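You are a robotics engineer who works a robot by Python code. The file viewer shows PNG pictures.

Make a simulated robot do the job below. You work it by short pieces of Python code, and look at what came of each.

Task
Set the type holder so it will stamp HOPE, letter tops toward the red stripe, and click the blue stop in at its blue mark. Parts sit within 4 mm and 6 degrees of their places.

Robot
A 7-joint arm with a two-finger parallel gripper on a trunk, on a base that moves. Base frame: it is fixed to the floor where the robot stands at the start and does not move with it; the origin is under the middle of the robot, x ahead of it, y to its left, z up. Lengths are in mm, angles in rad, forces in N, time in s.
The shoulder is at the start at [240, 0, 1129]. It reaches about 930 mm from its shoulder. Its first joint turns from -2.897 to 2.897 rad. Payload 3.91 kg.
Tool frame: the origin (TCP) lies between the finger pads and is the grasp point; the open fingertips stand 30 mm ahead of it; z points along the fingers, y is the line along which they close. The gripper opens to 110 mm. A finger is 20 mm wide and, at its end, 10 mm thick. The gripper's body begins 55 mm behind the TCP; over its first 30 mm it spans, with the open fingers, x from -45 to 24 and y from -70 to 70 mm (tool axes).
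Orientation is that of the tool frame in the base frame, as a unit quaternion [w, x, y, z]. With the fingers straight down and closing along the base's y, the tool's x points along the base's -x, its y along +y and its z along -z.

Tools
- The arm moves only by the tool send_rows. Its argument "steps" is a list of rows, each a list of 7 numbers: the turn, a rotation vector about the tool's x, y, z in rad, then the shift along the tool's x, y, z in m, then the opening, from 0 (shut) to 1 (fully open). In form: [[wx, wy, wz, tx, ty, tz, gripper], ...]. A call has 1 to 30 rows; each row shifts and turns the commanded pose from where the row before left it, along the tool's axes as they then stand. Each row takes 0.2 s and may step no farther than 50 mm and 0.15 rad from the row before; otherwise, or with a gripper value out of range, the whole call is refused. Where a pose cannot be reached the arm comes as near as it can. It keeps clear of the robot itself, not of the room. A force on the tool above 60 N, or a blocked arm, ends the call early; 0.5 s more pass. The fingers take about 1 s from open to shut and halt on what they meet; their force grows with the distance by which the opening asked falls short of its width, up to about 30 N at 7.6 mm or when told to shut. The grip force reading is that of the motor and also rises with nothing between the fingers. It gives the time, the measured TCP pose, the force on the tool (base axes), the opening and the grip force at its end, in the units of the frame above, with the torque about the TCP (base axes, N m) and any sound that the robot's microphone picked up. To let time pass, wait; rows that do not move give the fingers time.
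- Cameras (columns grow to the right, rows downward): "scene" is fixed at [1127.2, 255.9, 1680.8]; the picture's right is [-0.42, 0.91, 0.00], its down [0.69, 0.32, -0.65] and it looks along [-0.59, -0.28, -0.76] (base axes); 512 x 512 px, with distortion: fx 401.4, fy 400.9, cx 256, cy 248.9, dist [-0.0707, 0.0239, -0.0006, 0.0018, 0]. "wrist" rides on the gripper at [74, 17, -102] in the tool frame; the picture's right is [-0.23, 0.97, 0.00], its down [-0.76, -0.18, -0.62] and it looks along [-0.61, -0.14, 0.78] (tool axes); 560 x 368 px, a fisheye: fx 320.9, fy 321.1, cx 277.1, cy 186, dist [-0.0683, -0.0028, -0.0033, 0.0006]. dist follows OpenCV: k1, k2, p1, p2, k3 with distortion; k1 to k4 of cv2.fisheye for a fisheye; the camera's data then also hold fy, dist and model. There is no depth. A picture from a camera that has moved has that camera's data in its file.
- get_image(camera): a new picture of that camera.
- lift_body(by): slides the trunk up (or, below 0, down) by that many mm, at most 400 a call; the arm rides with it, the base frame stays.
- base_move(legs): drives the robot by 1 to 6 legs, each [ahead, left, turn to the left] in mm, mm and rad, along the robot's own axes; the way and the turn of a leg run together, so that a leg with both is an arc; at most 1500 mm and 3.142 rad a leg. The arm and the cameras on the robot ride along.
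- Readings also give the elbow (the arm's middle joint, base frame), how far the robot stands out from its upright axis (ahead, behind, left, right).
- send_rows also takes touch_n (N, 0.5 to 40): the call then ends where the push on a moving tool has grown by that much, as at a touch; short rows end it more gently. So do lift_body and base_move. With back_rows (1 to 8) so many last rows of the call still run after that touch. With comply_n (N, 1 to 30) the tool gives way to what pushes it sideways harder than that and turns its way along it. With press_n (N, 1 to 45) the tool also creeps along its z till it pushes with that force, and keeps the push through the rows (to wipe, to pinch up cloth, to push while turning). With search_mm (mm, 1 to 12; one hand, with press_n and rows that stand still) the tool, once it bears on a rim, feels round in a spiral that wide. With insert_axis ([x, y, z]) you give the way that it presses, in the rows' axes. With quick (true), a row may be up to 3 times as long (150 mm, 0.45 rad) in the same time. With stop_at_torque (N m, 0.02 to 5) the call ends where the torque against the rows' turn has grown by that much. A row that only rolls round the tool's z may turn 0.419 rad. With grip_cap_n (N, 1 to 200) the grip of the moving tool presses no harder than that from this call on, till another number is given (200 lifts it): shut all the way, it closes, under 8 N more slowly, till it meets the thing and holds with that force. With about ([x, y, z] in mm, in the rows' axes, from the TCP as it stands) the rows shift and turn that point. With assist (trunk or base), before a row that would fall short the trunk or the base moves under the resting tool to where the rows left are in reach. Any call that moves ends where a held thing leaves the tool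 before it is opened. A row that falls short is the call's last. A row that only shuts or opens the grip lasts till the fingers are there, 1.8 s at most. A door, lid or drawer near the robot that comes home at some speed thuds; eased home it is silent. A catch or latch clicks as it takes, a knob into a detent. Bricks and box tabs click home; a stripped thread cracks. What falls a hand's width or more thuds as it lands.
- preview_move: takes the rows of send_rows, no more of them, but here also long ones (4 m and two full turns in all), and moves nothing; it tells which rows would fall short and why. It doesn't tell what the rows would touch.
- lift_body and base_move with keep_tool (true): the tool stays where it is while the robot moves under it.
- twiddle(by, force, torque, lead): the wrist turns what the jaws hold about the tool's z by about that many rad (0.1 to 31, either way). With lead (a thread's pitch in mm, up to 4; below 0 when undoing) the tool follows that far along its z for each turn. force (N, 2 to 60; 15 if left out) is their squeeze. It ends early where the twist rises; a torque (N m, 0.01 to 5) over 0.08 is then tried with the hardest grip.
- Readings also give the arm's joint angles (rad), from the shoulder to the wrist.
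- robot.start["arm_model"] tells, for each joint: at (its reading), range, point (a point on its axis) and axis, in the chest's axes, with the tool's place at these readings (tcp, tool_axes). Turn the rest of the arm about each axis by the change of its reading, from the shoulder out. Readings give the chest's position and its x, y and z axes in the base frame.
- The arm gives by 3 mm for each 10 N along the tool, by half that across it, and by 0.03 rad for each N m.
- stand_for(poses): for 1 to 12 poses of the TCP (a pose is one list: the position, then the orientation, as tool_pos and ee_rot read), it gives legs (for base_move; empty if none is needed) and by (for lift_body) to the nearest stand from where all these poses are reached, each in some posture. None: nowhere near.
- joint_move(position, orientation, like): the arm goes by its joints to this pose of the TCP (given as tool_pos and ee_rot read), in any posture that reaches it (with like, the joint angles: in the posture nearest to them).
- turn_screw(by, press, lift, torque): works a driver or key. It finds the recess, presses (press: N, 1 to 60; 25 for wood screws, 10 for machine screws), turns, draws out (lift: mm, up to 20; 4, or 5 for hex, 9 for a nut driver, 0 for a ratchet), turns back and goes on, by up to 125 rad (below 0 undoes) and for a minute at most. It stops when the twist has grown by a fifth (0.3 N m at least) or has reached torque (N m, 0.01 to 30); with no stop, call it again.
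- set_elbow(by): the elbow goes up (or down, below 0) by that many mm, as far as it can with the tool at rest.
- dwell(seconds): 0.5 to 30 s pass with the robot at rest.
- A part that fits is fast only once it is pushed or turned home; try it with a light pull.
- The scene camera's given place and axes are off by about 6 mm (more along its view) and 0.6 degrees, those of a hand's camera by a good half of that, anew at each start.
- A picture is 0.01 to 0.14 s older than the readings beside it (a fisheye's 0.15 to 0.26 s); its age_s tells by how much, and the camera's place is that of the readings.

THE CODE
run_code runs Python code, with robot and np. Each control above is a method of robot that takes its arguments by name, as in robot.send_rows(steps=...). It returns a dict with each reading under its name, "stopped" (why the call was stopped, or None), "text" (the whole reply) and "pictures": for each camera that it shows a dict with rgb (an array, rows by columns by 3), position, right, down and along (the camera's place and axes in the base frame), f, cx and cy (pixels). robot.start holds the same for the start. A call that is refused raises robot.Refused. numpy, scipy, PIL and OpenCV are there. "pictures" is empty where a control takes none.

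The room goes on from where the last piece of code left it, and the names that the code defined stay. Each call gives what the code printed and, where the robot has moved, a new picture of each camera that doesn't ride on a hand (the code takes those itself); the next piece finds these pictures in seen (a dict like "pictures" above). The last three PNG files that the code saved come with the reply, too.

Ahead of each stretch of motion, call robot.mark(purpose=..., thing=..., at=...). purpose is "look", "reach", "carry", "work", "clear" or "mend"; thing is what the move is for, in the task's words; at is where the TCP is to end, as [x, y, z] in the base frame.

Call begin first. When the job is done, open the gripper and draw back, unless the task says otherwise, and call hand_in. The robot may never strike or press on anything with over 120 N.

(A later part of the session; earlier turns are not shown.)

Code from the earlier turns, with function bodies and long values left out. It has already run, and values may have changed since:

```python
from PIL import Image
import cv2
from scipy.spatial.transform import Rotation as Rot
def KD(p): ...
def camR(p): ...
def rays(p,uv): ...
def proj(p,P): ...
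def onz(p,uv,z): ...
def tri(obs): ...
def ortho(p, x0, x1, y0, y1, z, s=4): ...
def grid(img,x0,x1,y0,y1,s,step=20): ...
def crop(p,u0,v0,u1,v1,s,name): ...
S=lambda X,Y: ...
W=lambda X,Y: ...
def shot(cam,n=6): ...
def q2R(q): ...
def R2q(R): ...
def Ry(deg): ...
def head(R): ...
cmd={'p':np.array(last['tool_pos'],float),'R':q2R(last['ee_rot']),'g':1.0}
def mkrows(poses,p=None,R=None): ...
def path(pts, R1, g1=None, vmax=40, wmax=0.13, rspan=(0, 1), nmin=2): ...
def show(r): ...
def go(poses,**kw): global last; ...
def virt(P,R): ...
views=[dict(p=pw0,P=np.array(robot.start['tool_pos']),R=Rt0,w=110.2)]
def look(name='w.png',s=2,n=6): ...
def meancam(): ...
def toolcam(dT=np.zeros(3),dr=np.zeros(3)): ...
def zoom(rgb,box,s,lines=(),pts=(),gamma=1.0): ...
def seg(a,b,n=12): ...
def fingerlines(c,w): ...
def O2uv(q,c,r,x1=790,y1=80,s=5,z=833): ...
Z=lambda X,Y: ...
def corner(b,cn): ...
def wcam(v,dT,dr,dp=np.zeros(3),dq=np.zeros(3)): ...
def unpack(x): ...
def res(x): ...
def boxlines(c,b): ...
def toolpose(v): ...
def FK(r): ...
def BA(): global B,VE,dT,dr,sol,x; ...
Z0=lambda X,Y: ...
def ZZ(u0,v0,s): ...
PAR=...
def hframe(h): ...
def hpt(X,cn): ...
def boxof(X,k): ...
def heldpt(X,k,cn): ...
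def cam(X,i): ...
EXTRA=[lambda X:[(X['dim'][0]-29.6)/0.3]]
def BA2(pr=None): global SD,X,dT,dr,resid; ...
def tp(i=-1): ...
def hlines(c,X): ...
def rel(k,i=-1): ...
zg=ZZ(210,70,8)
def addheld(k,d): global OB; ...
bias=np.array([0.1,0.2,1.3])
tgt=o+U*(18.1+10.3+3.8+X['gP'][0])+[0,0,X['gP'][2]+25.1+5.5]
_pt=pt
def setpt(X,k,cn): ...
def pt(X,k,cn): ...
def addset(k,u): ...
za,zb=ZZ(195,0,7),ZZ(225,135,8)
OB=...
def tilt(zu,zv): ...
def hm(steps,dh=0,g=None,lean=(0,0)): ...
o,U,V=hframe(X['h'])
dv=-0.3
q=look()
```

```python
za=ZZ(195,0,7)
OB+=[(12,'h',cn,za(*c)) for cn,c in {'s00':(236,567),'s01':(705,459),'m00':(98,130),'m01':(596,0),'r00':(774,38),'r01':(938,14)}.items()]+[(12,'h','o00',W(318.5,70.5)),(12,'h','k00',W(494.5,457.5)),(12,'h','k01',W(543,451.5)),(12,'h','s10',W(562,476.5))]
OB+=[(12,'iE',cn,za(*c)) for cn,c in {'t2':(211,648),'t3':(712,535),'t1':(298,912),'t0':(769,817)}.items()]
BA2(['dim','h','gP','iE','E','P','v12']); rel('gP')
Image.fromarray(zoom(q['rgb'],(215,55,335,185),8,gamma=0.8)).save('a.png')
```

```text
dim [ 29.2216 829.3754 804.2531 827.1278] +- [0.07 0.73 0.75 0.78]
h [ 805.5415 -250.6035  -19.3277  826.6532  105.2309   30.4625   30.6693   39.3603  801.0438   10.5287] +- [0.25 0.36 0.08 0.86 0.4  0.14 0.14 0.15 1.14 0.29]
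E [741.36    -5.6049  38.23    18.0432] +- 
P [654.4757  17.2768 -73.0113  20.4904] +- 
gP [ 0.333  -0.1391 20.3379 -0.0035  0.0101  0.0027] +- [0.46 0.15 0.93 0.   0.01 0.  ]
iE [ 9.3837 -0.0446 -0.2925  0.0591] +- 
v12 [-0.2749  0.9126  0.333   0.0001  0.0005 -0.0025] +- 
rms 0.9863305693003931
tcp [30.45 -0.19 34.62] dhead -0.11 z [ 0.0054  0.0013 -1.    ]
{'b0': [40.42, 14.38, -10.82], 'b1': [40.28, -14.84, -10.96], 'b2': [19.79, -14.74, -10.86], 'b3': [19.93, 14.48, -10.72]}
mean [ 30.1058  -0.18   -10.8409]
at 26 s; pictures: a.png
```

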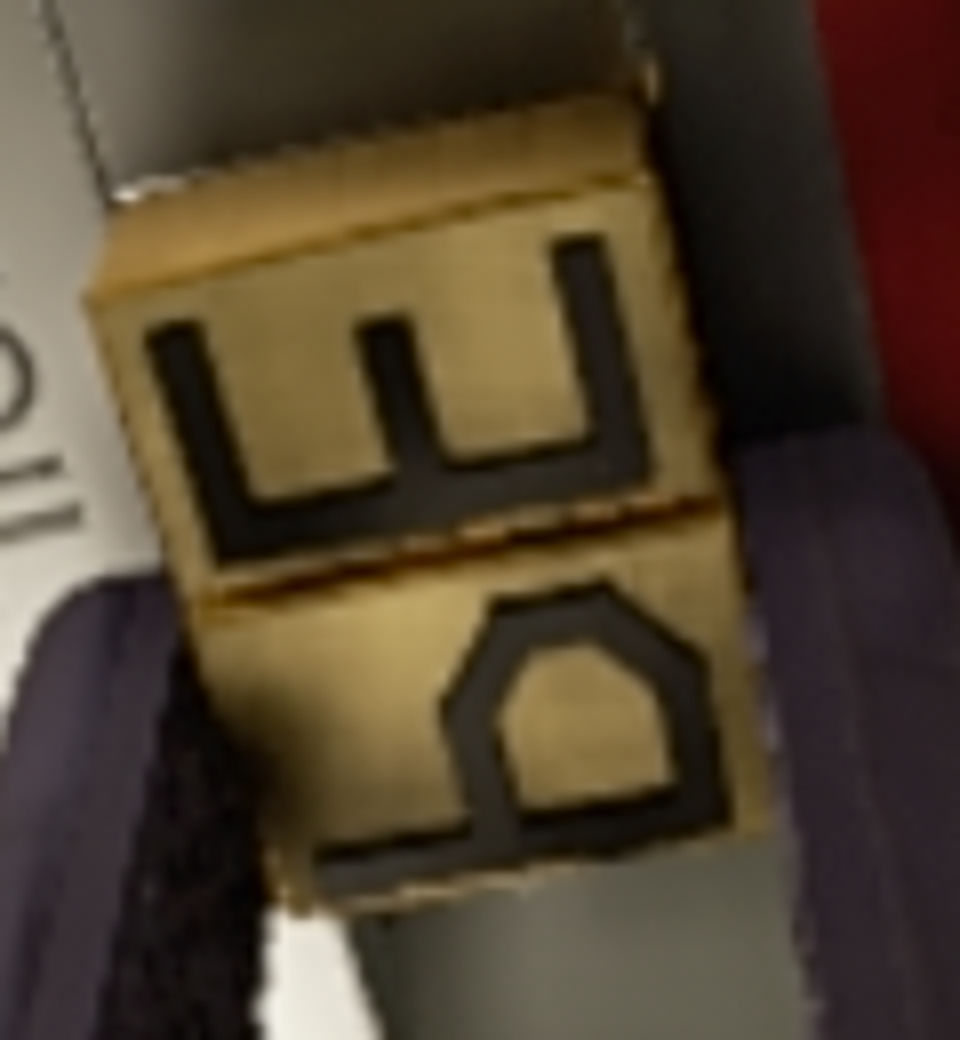

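```python
def tpx(X,i):
    P,R=toolpose(views[i]); e=X.get('v%d'%i,np.zeros(6)); return P+e[:3],Rot.from_rotvec(e[3:]).as_matrix()@R
def botz(X,i,k):
    P,R=tpx(X,i); return (P+R@(heldpt(X,k,'b0')+heldpt(X,k,'b2'))/2)[2]
EXTRA+=[lambda X:[(botz(X,4,'gE')-X['dim'][2])/.4,(botz(X,10,'gP')-X['dim'][2])/.4,(botz(X,8,'gE')-X['h'][3]+X['h'][9])/.2]]
BA2(['dT','dr','dim','h','gE','gP','iE','E','P','O','H','S']); rel('gP')
p0=cmd['p'].copy()
robot.mark(purpose='clear',thing='P type',at=(p0+[0,0,24]).tolist())
r=go(hm([(0,0,0),(0,0,9),(0,0,24)],g=0.38))
q=look('b.png'); P,R=tp(); print(P,R[:,2],head(R))
cmd['p']=P-bias; cmd['R']=R
Pp=np.r_[X['O'][:2],850]
print(robot.preview_move(steps=mkrows([(Pp+[0,0,24],Ry(X['O'][2]),.38)]))['text'])
print(robot.preview_move(steps=mkrows([(Pp+[0,0,24],Ry(X['O'][2]-180),.38)]))['text'])
```

```text
dT [-2.0861  0.4228  1.8869] +- [0.36 0.19 0.66]
dr [ 0.0073 -0.0018 -0.0043] +- 
dim [ 29.2439 829.9341 804.8593 827.6606] +- [0.07 0.71 0.73 0.77]
h [ 805.3123 -250.8323  -19.3154  825.8672  105.7741   30.6329   30.8392   39.5727  800.2196   10.6728] +- [0.24 0.35 0.08 0.82 0.37 0.13 0.13 0.14 1.12 0.29]
gE [-0.9382 -0.0981 22.0073 -0.002   0.0084  0.0004] +- [0.36 0.13 0.77 0.   0.01 0.  ]
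E [741.3234  -5.5783  38.2653  18.0806] +- 
P [654.5523  17.2423 -72.9946  20.5092] +- 
S [710.0518 -56.4823   4.1906  13.9259] +- 
O [ 636.2513 -148.3406   77.3316   26.2207] +- 
H [ 687.9363 -106.6398   62.1266   23.2177] +- 
gP [-0.2017 -0.2601 21.3622 -0.0029  0.0136  0.0026] +- [0.37 0.14 0.79 0.   0.01 0.  ]
iE [ 9.4652 -0.0504 -0.3118  0.173 ] +- 
rms 0.9986295019028103
tcp [30.21 -0.1  35.28] dhead -0.13 z [ 0.0054  0.0013 -1.    ]
{'b0': [40.65, 14.34, -11.18], 'b1': [40.51, -14.9, -11.3], 'b2': [20.0, -14.8, -11.13], 'b3': [20.14, 14.44, -11.01]}
mean [ 30.3259  -0.2299 -11.1546]
t 27.1 pos [796.3, -277.0, 885.6] head -19.22 z [-0.0039  0.0021 -1.    ] F [-0.2, -0.5, -0.3] T [0.01, 0.02, 0.02] w 41.3 gf 0.0 stop None
cmd [ 795.5 -279.7  885. ]
view 13 cam-in-tool [  73.09   17.94 -102.43]
[ 796.5571 -277.6003  885.8897] [-0.0038  0.002  -1.    ] -19.199164934205175
every row is in reach
every row is in reach
at 27 s; pictures: scene, b.png
```

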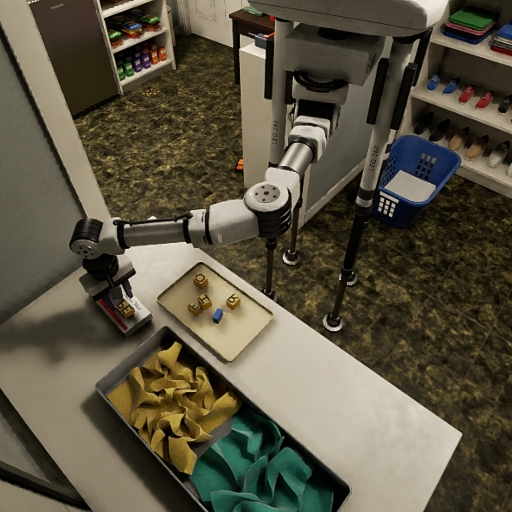

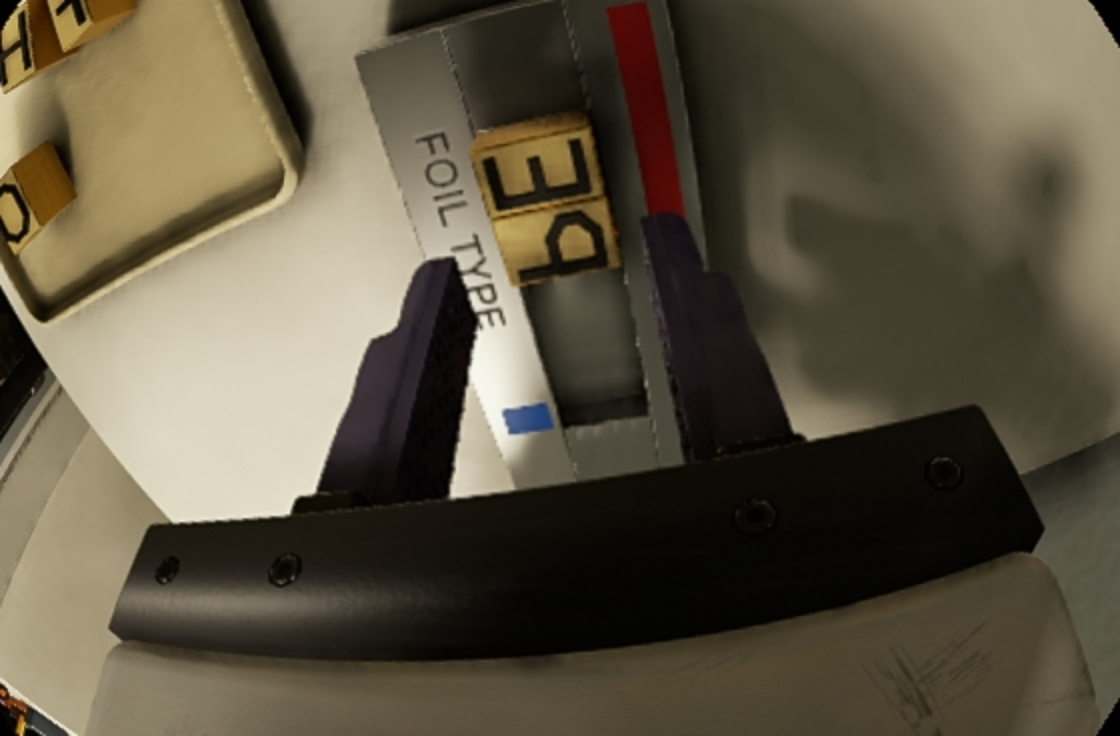

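```python
Image.fromarray(zoom(views[13]['p']['rgb'],(195,0,375,150),7,gamma=0.7)).save('b.png')
robot.mark(purpose='reach',thing='O type',at=Pp.tolist())
r=go(path([(785,-268,920),Pp+[0,0,75],Pp+[0,0,23]],Ry(X['O'][2]-180),0.38,vmax=35,wmax=0.145,rspan=(0.0,0.95)))
q=look(); i=len(views)-1
Image.fromarray(zoom(q['rgb'],(180,45,380,205),6,boxlines(cam(X,i),boxof(X,'O')),gamma=0.7)).save('a.png')
print(tp())
```

```text
t 30.1 pos [635.7, -147.9, 873.2] head -102.97 z [-0.0005 -0.004  -1.    ] F [-0.2, -0.2, 0.5] T [-0.01, 0.02, -0.01] w 41.3 gf 0.0 stop None
cmd [ 636.3 -148.3  873. ]
view 14 cam-in-tool [  73.77   17.09 -103.6 ]
(array([ 635.6605, -147.8022,  874.0331]), array([[ 0.9743, -0.2254,  0.    ],
       [-0.2254, -0.9743, -0.0042],
       [ 0.001 ,  0.0041, -1.    ]]))
at 30 s; pictures: scene, b.png, w.png, a.png
```

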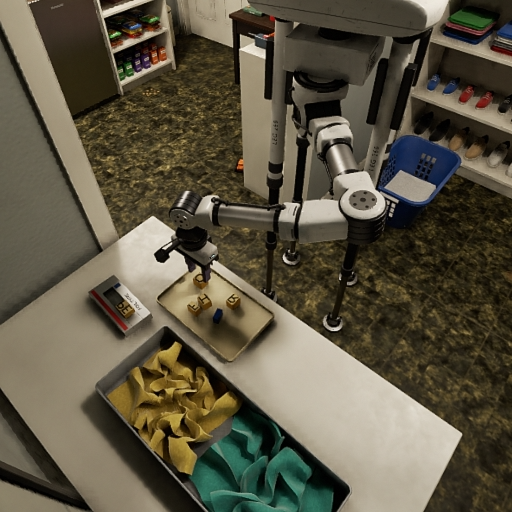

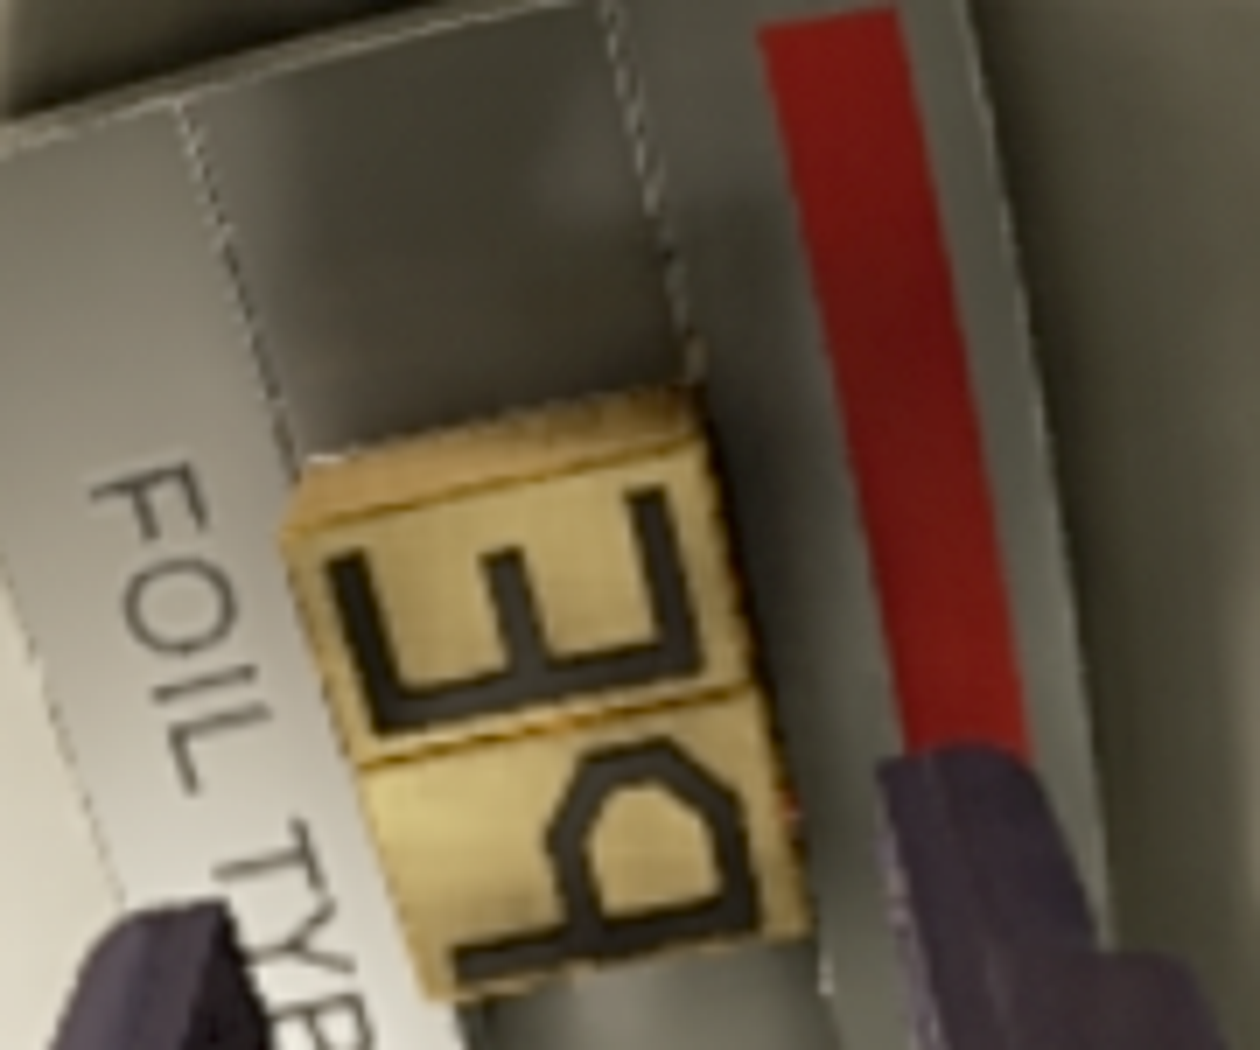

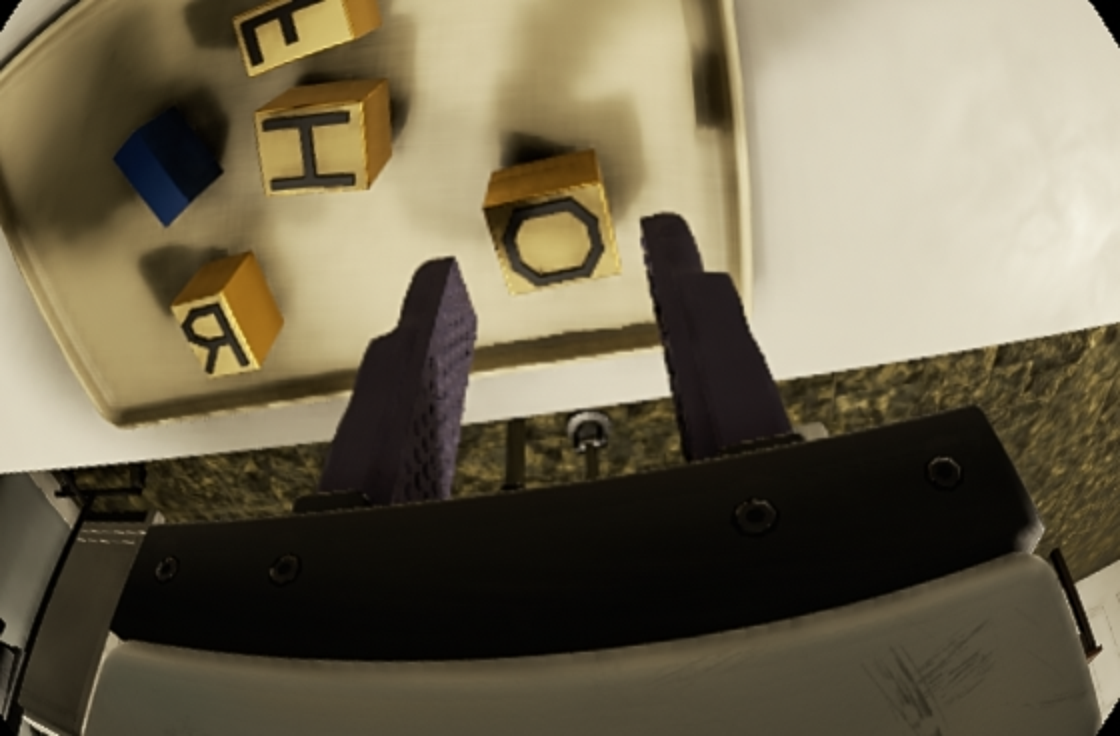

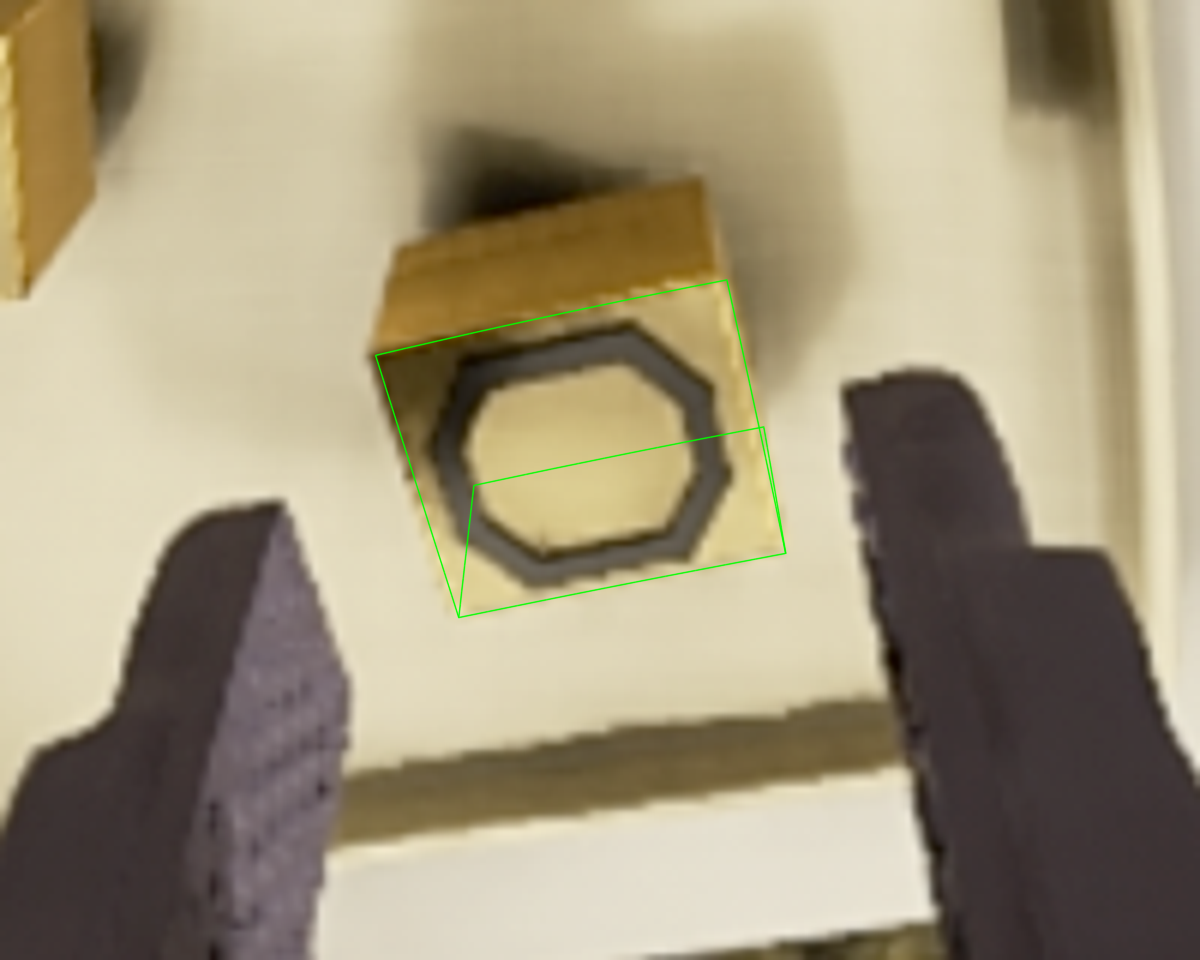

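```python
za=ZZ(180,45,6)
OB+=[(14,'O',cn,za(*c)) for cn,c in {'t0':(368,356),'t1':(724,279),'t3':(455,617),'t2':(785,554),'b0':(397,248),'b1':(704,176)}.items()]
OB+=[(14,'H',cn,W(*c)) for cn,c in {'t0':(255,113),'t1':(361,101),'t2':(368,189.5),'t3':(266,195),'b1':(388,80)}.items()]
za=ZZ(195,0,7); addset('P',29.5)
OB+=[(13,'h',cn,za(*c)) for cn,c in {'s00':(299,473),'s01':(698,377),'m00':(176,99),'r00':(757,29),'r01':(896,6)}.items()]
OB+=[(13,'h',cn,W(*c)) for cn,c in {'o00':(355,58),'s10':(564,428),'s11':(648,415.5),'k00':(501.5,409.5),'k01':(547,403.5),'k11':(553.5,428.5),'k10':(509,434)}.items()]
OB+=[(13,'iE',cn,za(*c)) for cn,c in {'t2':(276,535),'t3':(700,437),'t1':(352,765),'t0':(752,680)}.items()]
OB+=[(13,'iP',cn,za(*c)) for cn,c in {'t2':(354,772),'t3':(754,688),'t1':(424,1005),'t0':(803,932)}.items()]
BA2(['dT','dr','dim','h','iE','iP','E','P','O','H','S','v14'])
def patch(c,b,z,s=14,r=20):
    a=np.radians(b[2]); V=np.array([np.cos(a),np.sin(a),0]); U=np.array([np.sin(a),-np.cos(a),0]); t=np.linspace(-r,r,2*r*s)
    uu,vv=np.meshgrid(t,-t); Pn=np.array([b[0],b[1],z])+uu.reshape(-1,1)*U+vv.reshape(-1,1)*V
    uv=proj(c,Pn).astype(np.float32); return cv2.remap(c['rgb'],uv[:,0].reshape(uu.shape),uv[:,1].reshape(uu.shape),cv2.INTER_CUBIC)
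c=cam(X,14)
Image.fromarray(np.hstack([patch(c,X['O'],831),patch(c,X['H'],831)])).save('a.png')
```

```text
dT [-1.9374  0.4545  1.8053] +- [0.33 0.18 0.63]
dr [ 0.0074 -0.0024 -0.0043] +- 
dim [ 29.2399 830.1375 805.056  827.837 ] +- [0.06 0.66 0.68 0.72]
h [ 805.4807 -250.6246  -19.2963  826.0612  105.9992   30.5736   30.7797   39.5361  800.4993   10.8185] +- [0.23 0.29 0.08 0.77 0.34 0.12 0.12 0.13 1.08 0.28]
E [741.3619  -5.5037  38.279   18.1348] +- 
P [654.6314  17.2961 -72.985   20.4355] +- 
S [710.1161 -56.4081   4.2088  13.924 ] +- 
O [ 636.4202 -148.2861   77.5023   26.3232] +- 
H [ 687.978  -106.5262   62.0633   23.2066] +- 
iE [ 9.4349 -0.0181 -0.0432  0.233 ] +- 
iP [29.374   0.0192  0.1145 -0.0398] +- 
v14 [-0.0474 -0.1632 -0.0524 -0.0001  0.0002 -0.0008] +- 
rms 1.012667271876852
at 30 s; pictures: a.png
```

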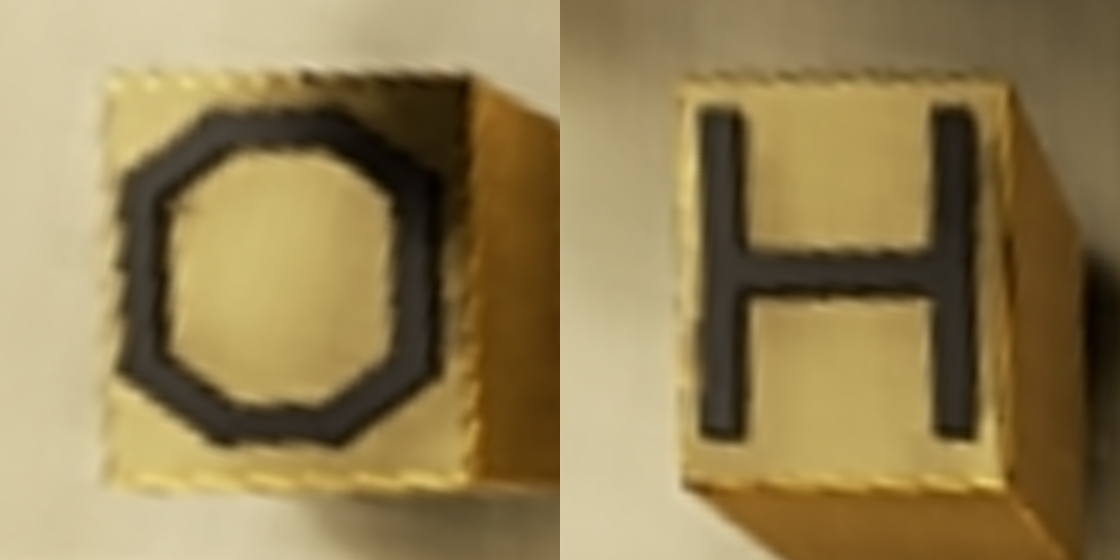

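```python
def grab(k,heading,top=None,zoff=21.0,frac=0.6):
    P,R=tp(); top=X['dim'][1] if top is None else top; d=np.r_[X[k][:2],top+zoff]-P; print('d',d)
    rv=Rot.from_matrix(Ry(heading)@R.T).as_rotvec()*[frac,frac,1]
    pl=path([cmd['p']+d],Rot.from_rotvec(rv).as_matrix()@cmd['R'],cmd['g'],vmax=11); pl.append((pl[-1][0],pl[-1][1],0.0))
    r=go(pl); q=look(); P,R=tp(); print(P,R[:,2],head(R))
    Image.fromarray(zoom(q['rgb'],(210,70,350,190),8,gamma=0.7)).save('a.png')
grab('O',X['O'][2]-180)
```

```text
d [  0.8071  -0.3207 -22.8432]
t 32.0 pos [637.2, -149.2, 850.6] head -102.40 z [ 0.008  -0.0009 -1.    ] F [0.1, -0.2, 1.0] T [-0.03, 0.0, 0.02] w 29.2 gf 29.6 stop None
cmd [ 637.1 -148.7  850.2]
view 15 cam-in-tool [  73.25   17.36 -101.64]
[ 636.7085 -149.1622  850.5663] [ 0.0071 -0.0003 -1.    ] -102.40111707075222
at 32 s; pictures: scene, w.png, a.png
```

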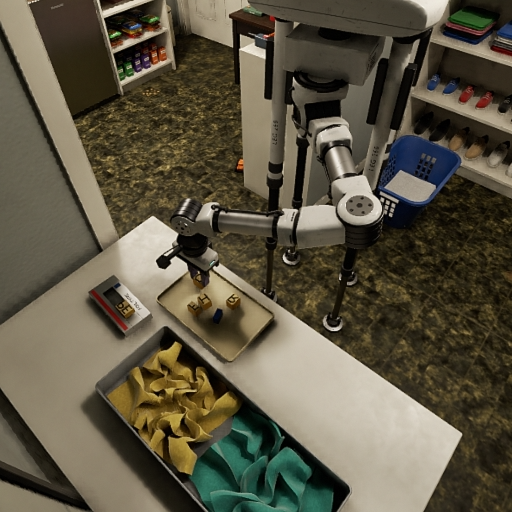

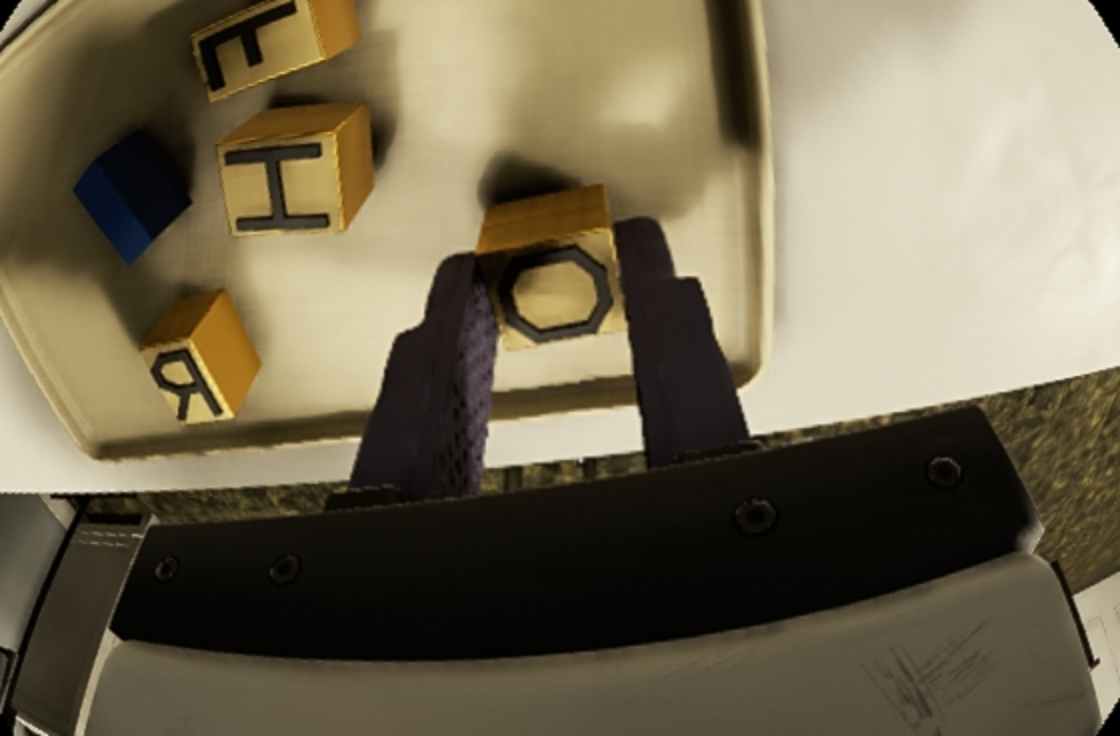

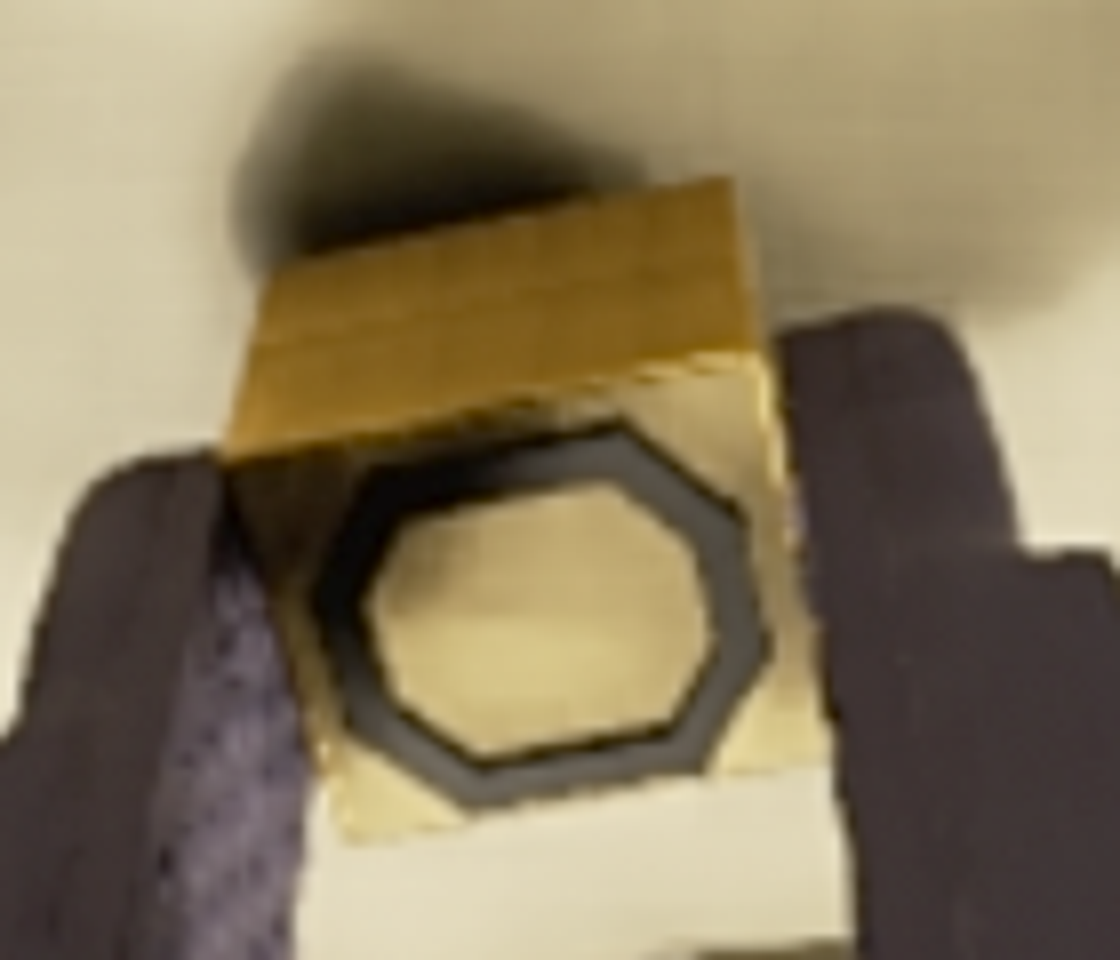

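```python
addheld('O',{'t2':(219,468),'t3':(760,356),'b2':(269,273),'b3':(731,174),'t1':(345,846),'t0':(828,764)})
EXTRA+=[lambda X:[(botz(X,15,'gO')-X['dim'][2])/.4]]
BA2(['h','gO','O'])
o,U,V=hframe(X['h'])
tgt=o+U*(53.5+3+X['gO'][0])+[0,0,X['gO'][2]+25.1+5]
robot.mark(purpose='carry',thing='O type',at=(o+U*53.5+[0,0,35]).tolist())
r=go(path([cmd['p']+[0,0,80],tgt-bias+U*4+[0,0,70],tgt-bias],Ry(X['h'][2]),0,vmax=30,wmax=0.148,rspan=(0.08,0.9)))
q=look(); i=len(views)-1; rel('gO')
Image.fromarray(zoom(q['rgb'],(195,0,375,140),7,gamma=0.7)).save('a.png')
Image.fromarray(zoom(q['rgb'],(225,135,365,255),8,gamma=0.7)).save('c.png')
```

```text
h [ 805.4832 -250.6161  -19.2902  826.0487  105.9904   30.5732   30.7785   39.536   800.4782   10.8192] +- [0.23 0.29 0.08 0.77 0.34 0.12 0.12 0.13 1.07 0.28]
O [ 636.4248 -148.292    77.5131   26.3418] +- 
gO [-0.3072  0.0399 20.4451 -0.0027  0.0078  0.0034] +- [0.31 0.13 0.71 0.   0.01 0.  ]
rms 1.009789371026573
t 35.2 pos [786.3, -303.4, 877.1] head -19.38 z [ 0.  0. -1.] F [-0.7, 0.4, -1.4] T [0.0, -0.03, 0.0] w 29.2 gf 29.9 stop None
cmd [ 786.8 -303.9  875.3]
view 16 cam-in-tool [  73.14   16.57 -101.4 ]
tcp [56.61 -0.83 50.81] dhead -0.09 z [ 0.      0.0013 -1.    ]
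{'b0': [69.96, 13.89, 5.21], 'b1': [69.82, -15.34, 5.09], 'b2': [43.47, -15.21, 5.3], 'b3': [43.62, 14.02, 5.41]}
mean [56.7172 -0.6632  5.254 ]
at 35 s; pictures: scene, w.png, a.png, c.png
```

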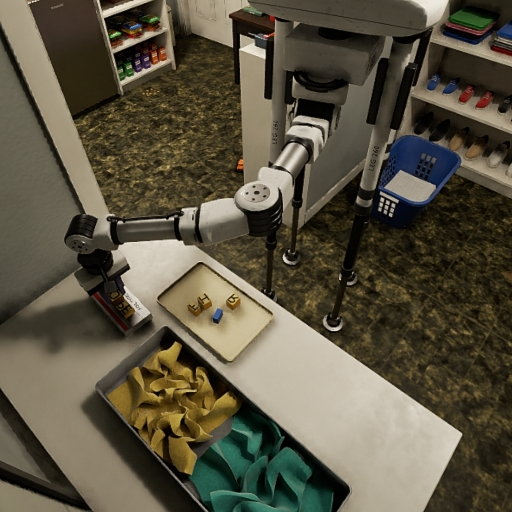

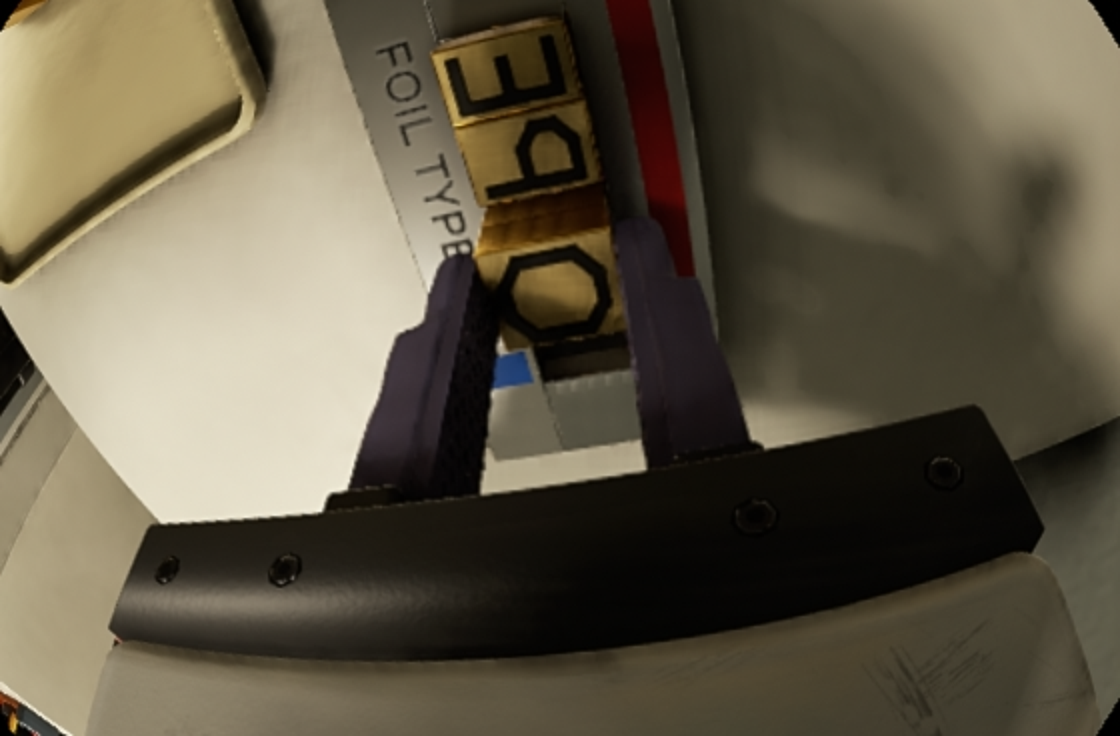

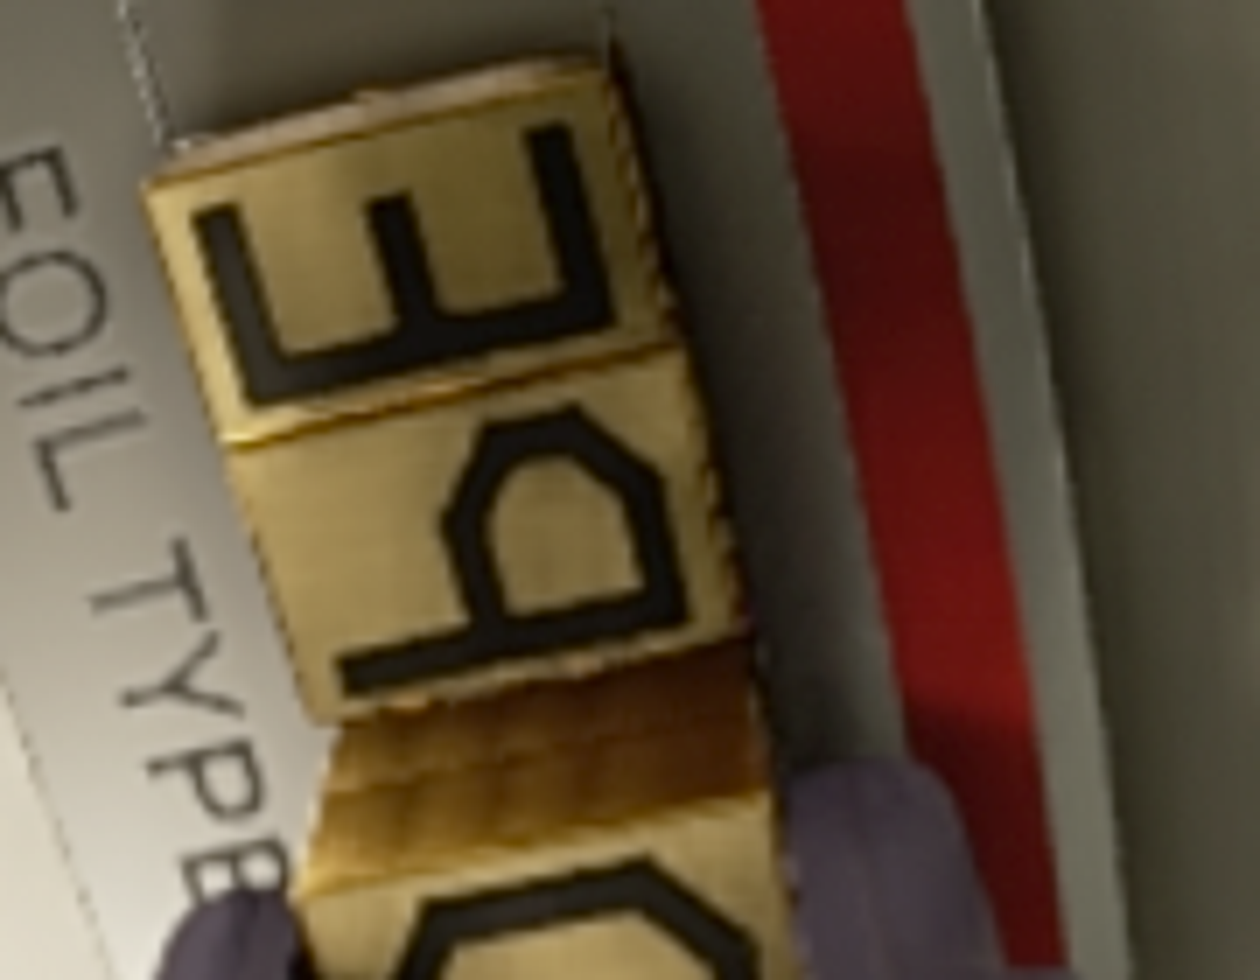

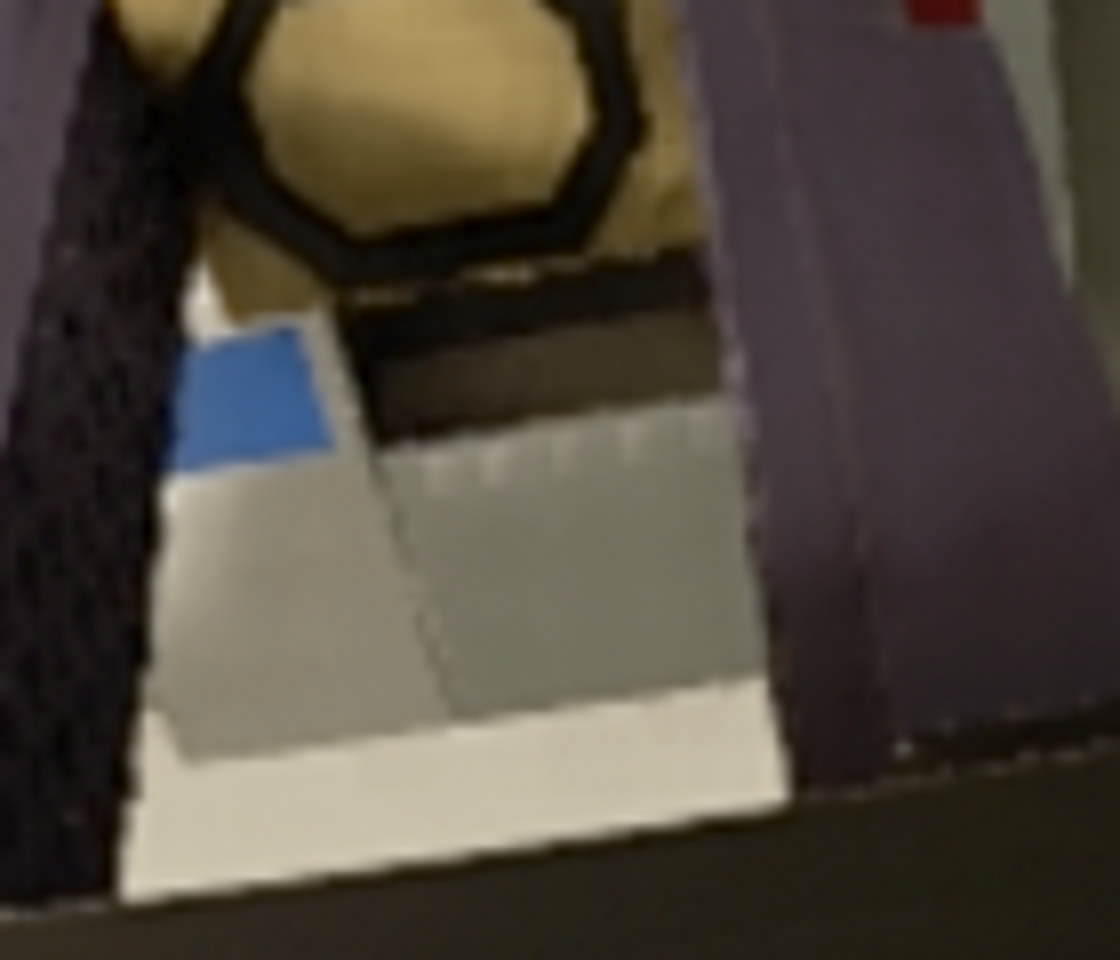

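```python
za,zb=ZZ(195,0,7),ZZ(225,135,8)
OB+=[(16,'h',cn,za(*c)) for cn,c in {'s00':(170,157),'s01':(612,47)}.items()]
OB+=[(16,'iE',cn,za(*c)) for cn,c in {'t2':(139,187),'t3':(607,72),'t1':(219,442),'t0':(682,339)}.items()]
OB+=[(16,'iP',cn,za(*c)) for cn,c in {'t2':(221,450),'t3':(684,347),'t1':(309,729),'t0':(739,634)}.items()]
OB+=[(16,'h',cn,zb(*c)) for cn,c in {'s10':(371,452),'m10':(453,723),'o10':(184,769),'k01':(296,324),'k11':(335,447)}.items()]
BA2(['dim','h','gO','iE','iP','E','P','O','v16']); rel('gO')
```

```text
dim [ 29.2377 830.0795 804.9508 827.7529] +- [0.06 0.65 0.67 0.71]
h [ 805.3771 -250.6035  -19.3159  826.0616  105.7261   30.5451   30.7887   39.5033  800.4457   10.7431] +- [0.22 0.27 0.07 0.75 0.31 0.11 0.11 0.13 1.06 0.27]
E [741.3372  -5.5001  38.2813  18.1133] +- 
P [654.6055  17.2924 -72.9812  20.4275] +- 
O [ 636.406  -148.2624   77.5094   26.3367] +- 
iE [9.3033 0.052  0.0173 0.2547] +- 
iP [29.2049  0.1015 -0.0004 -0.0063] +- 
gO [-0.3448  0.0325 20.504  -0.0027  0.0079  0.0034] +- [0.31 0.13 0.71 0.   0.01 0.  ]
v16 [ 0.432  -0.1643  0.4724 -0.0008 -0.0002  0.0002] +- 
rms 1.0138956438030324
tcp [56.59 -0.24 51.27] dhead -0.05 z [ 0.0007  0.0017 -1.    ]
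{'b0': [70.0, 14.5, 5.6], 'b1': [69.88, -14.73, 5.48], 'b2': [43.54, -14.62, 5.67], 'b3': [43.67, 14.62, 5.79]}
mean [56.7727 -0.059   5.635 ]
at 35 s; pictures: none, as the robot has not moved
```

```python
dv=0.05
r=go(hm([(-.4,dv,-3),(-1,dv,-6.5),(-1.8,dv,-10),(-2.7,dv,-13),(-3.3,dv,-14.6),(-3.5,dv,-15.8),(-3.5,dv,-16.8),(-3.5,dv,-17.8),(-3.5,dv,-18.8),(-3.5,dv,-19.8),(-3.5,dv,-20.8)]),touch_n=3.5)
q=look(); rel('gO')
Image.fromarray(zoom(q['rgb'],(195,0,375,140),7,gamma=0.7)).save('a.png')
```

```text
t 37.7 pos [787.5, -301.4, 859.0] head -19.38 z [-0.0016 -0.0012 -1.    ] F [-0.3, -1.4, -0.3] T [-0.03, 0.03, -0.01] w 29.2 gf 29.8 stop stopped in row 10: the force on the tool changed by as much as was asked; the commanded pose now lies on the row's line, as far along as the tool got
cmd [ 787.5 -301.4  859. ]
view 17 cam-in-tool [  74.78   17.09 -104.04]
tcp [53.48  0.12 34.  ] dhead -0.05 z [ 0.0017  0.0009 -1.    ]
{'b0': [66.93, 14.83, -11.66], 'b1': [66.8, -14.41, -11.77], 'b2': [40.47, -14.3, -11.6], 'b3': [40.59, 14.94, -11.5]}
mean [ 53.6981   0.2634 -11.6308]
at 38 s; pictures: scene, w.png, a.png
```

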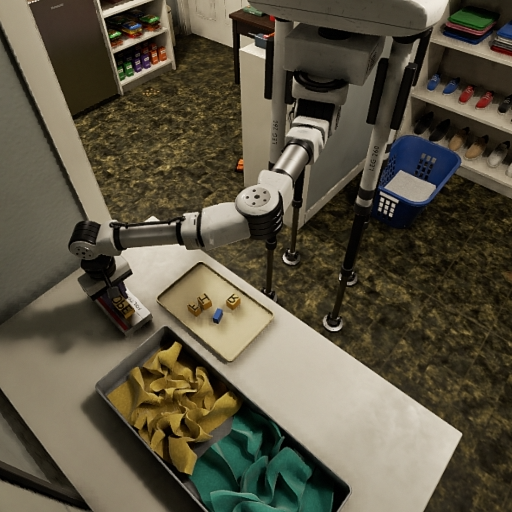

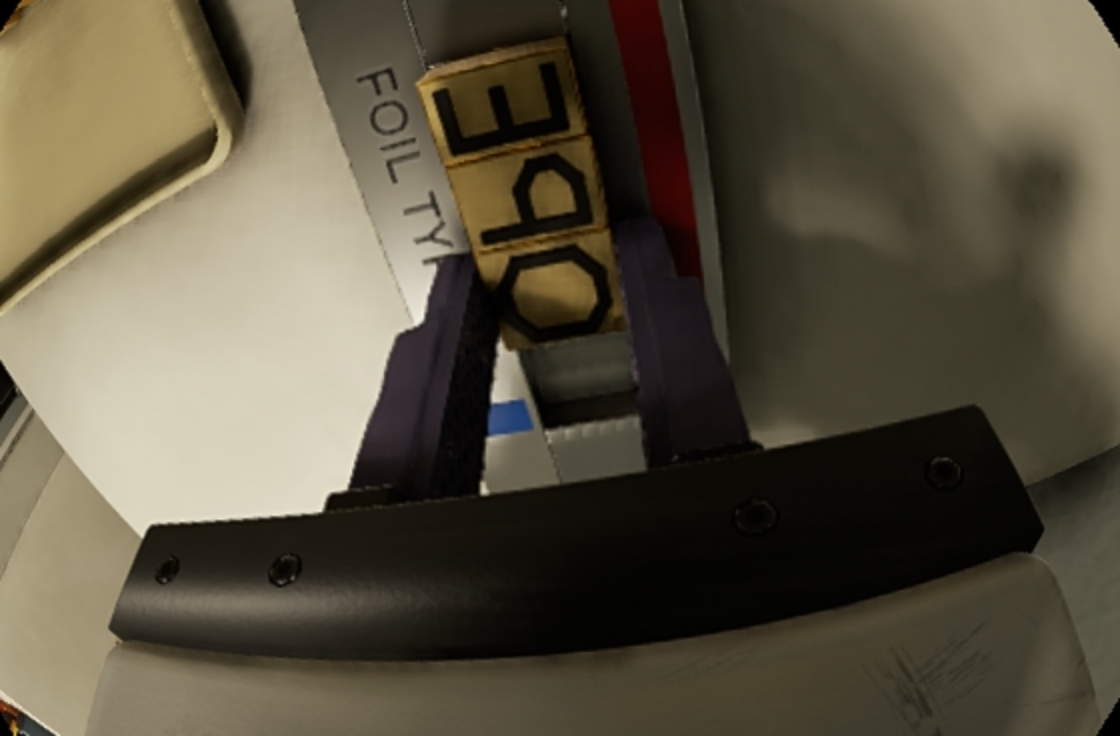

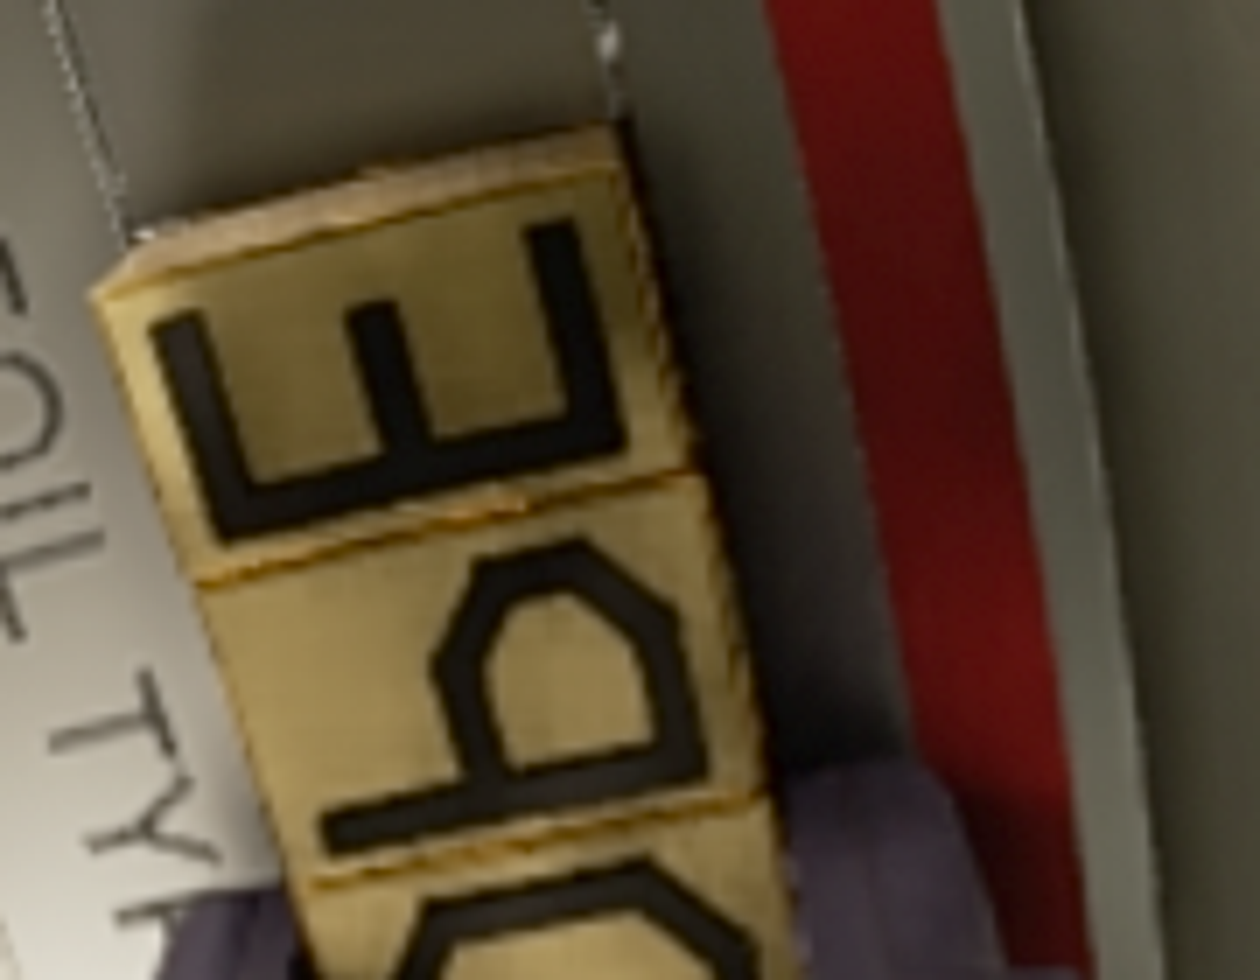

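```python
p0=cmd['p'].copy()
robot.mark(purpose='clear',thing='O type',at=(p0+[0,0,24]).tolist())
r=go(hm([(0,0,0),(0,0,9),(0,0,24)],g=0.38))
q=look('b.png'); P,R=tp(); print(P,R[:,2],head(R))
Image.fromarray(zoom(q['rgb'],(195,0,365,235),5,gamma=0.7)).save('b.png')
cmd['p']=P-bias; cmd['R']=R
Pp=np.r_[X['H'][:2],851]
robot.mark(purpose='reach',thing='H type',at=Pp.tolist())
r=go(path([(780,-288,918),Pp+[0,0,72],Pp+[0,0,22]],Ry(X['H'][2]),0.38,vmax=35,wmax=0.145,rspan=(0.0,0.95)))
q=look(); i=len(views)-1
Image.fromarray(zoom(q['rgb'],(180,45,380,205),6,boxlines(cam(X,i),boxof(X,'H')),gamma=0.7)).save('a.png')
print(tp())
```

```text
t 39.1 pos [786.3, -301.8, 885.1] head -19.38 z [ 0.  0. -1.] F [-0.4, 1.0, 0.2] T [0.02, -0.01, -0.03] w 41.3 gf 0.1 stop None
cmd [ 787.5 -301.4  883. ]
view 18 cam-in-tool [  75.86   16.46 -101.1 ]
[ 786.3275 -300.8578  884.7277] [ 0.0009 -0.0006 -1.    ] -19.414354628788093
t 42.0 pos [688.9, -105.7, 873.8] head 61.87 z [-0.0005 -0.0019 -1.    ] F [-0.5, 0.3, 0.8] T [-0.05, 0.0, 0.0] w 41.3 gf 0.1 stop None
cmd [ 688.  -106.5  873. ]
view 19 cam-in-tool [  74.3    17.77 -101.27]
(array([ 688.9054, -105.4339,  873.534 ]), array([[-0.8819,  0.4714, -0.0007],
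       [ 0.4714,  0.8819, -0.0027],
       [-0.0006, -0.0027, -1.    ]]))
at 42 s; pictures: scene, b.png, w.png, a.png
```

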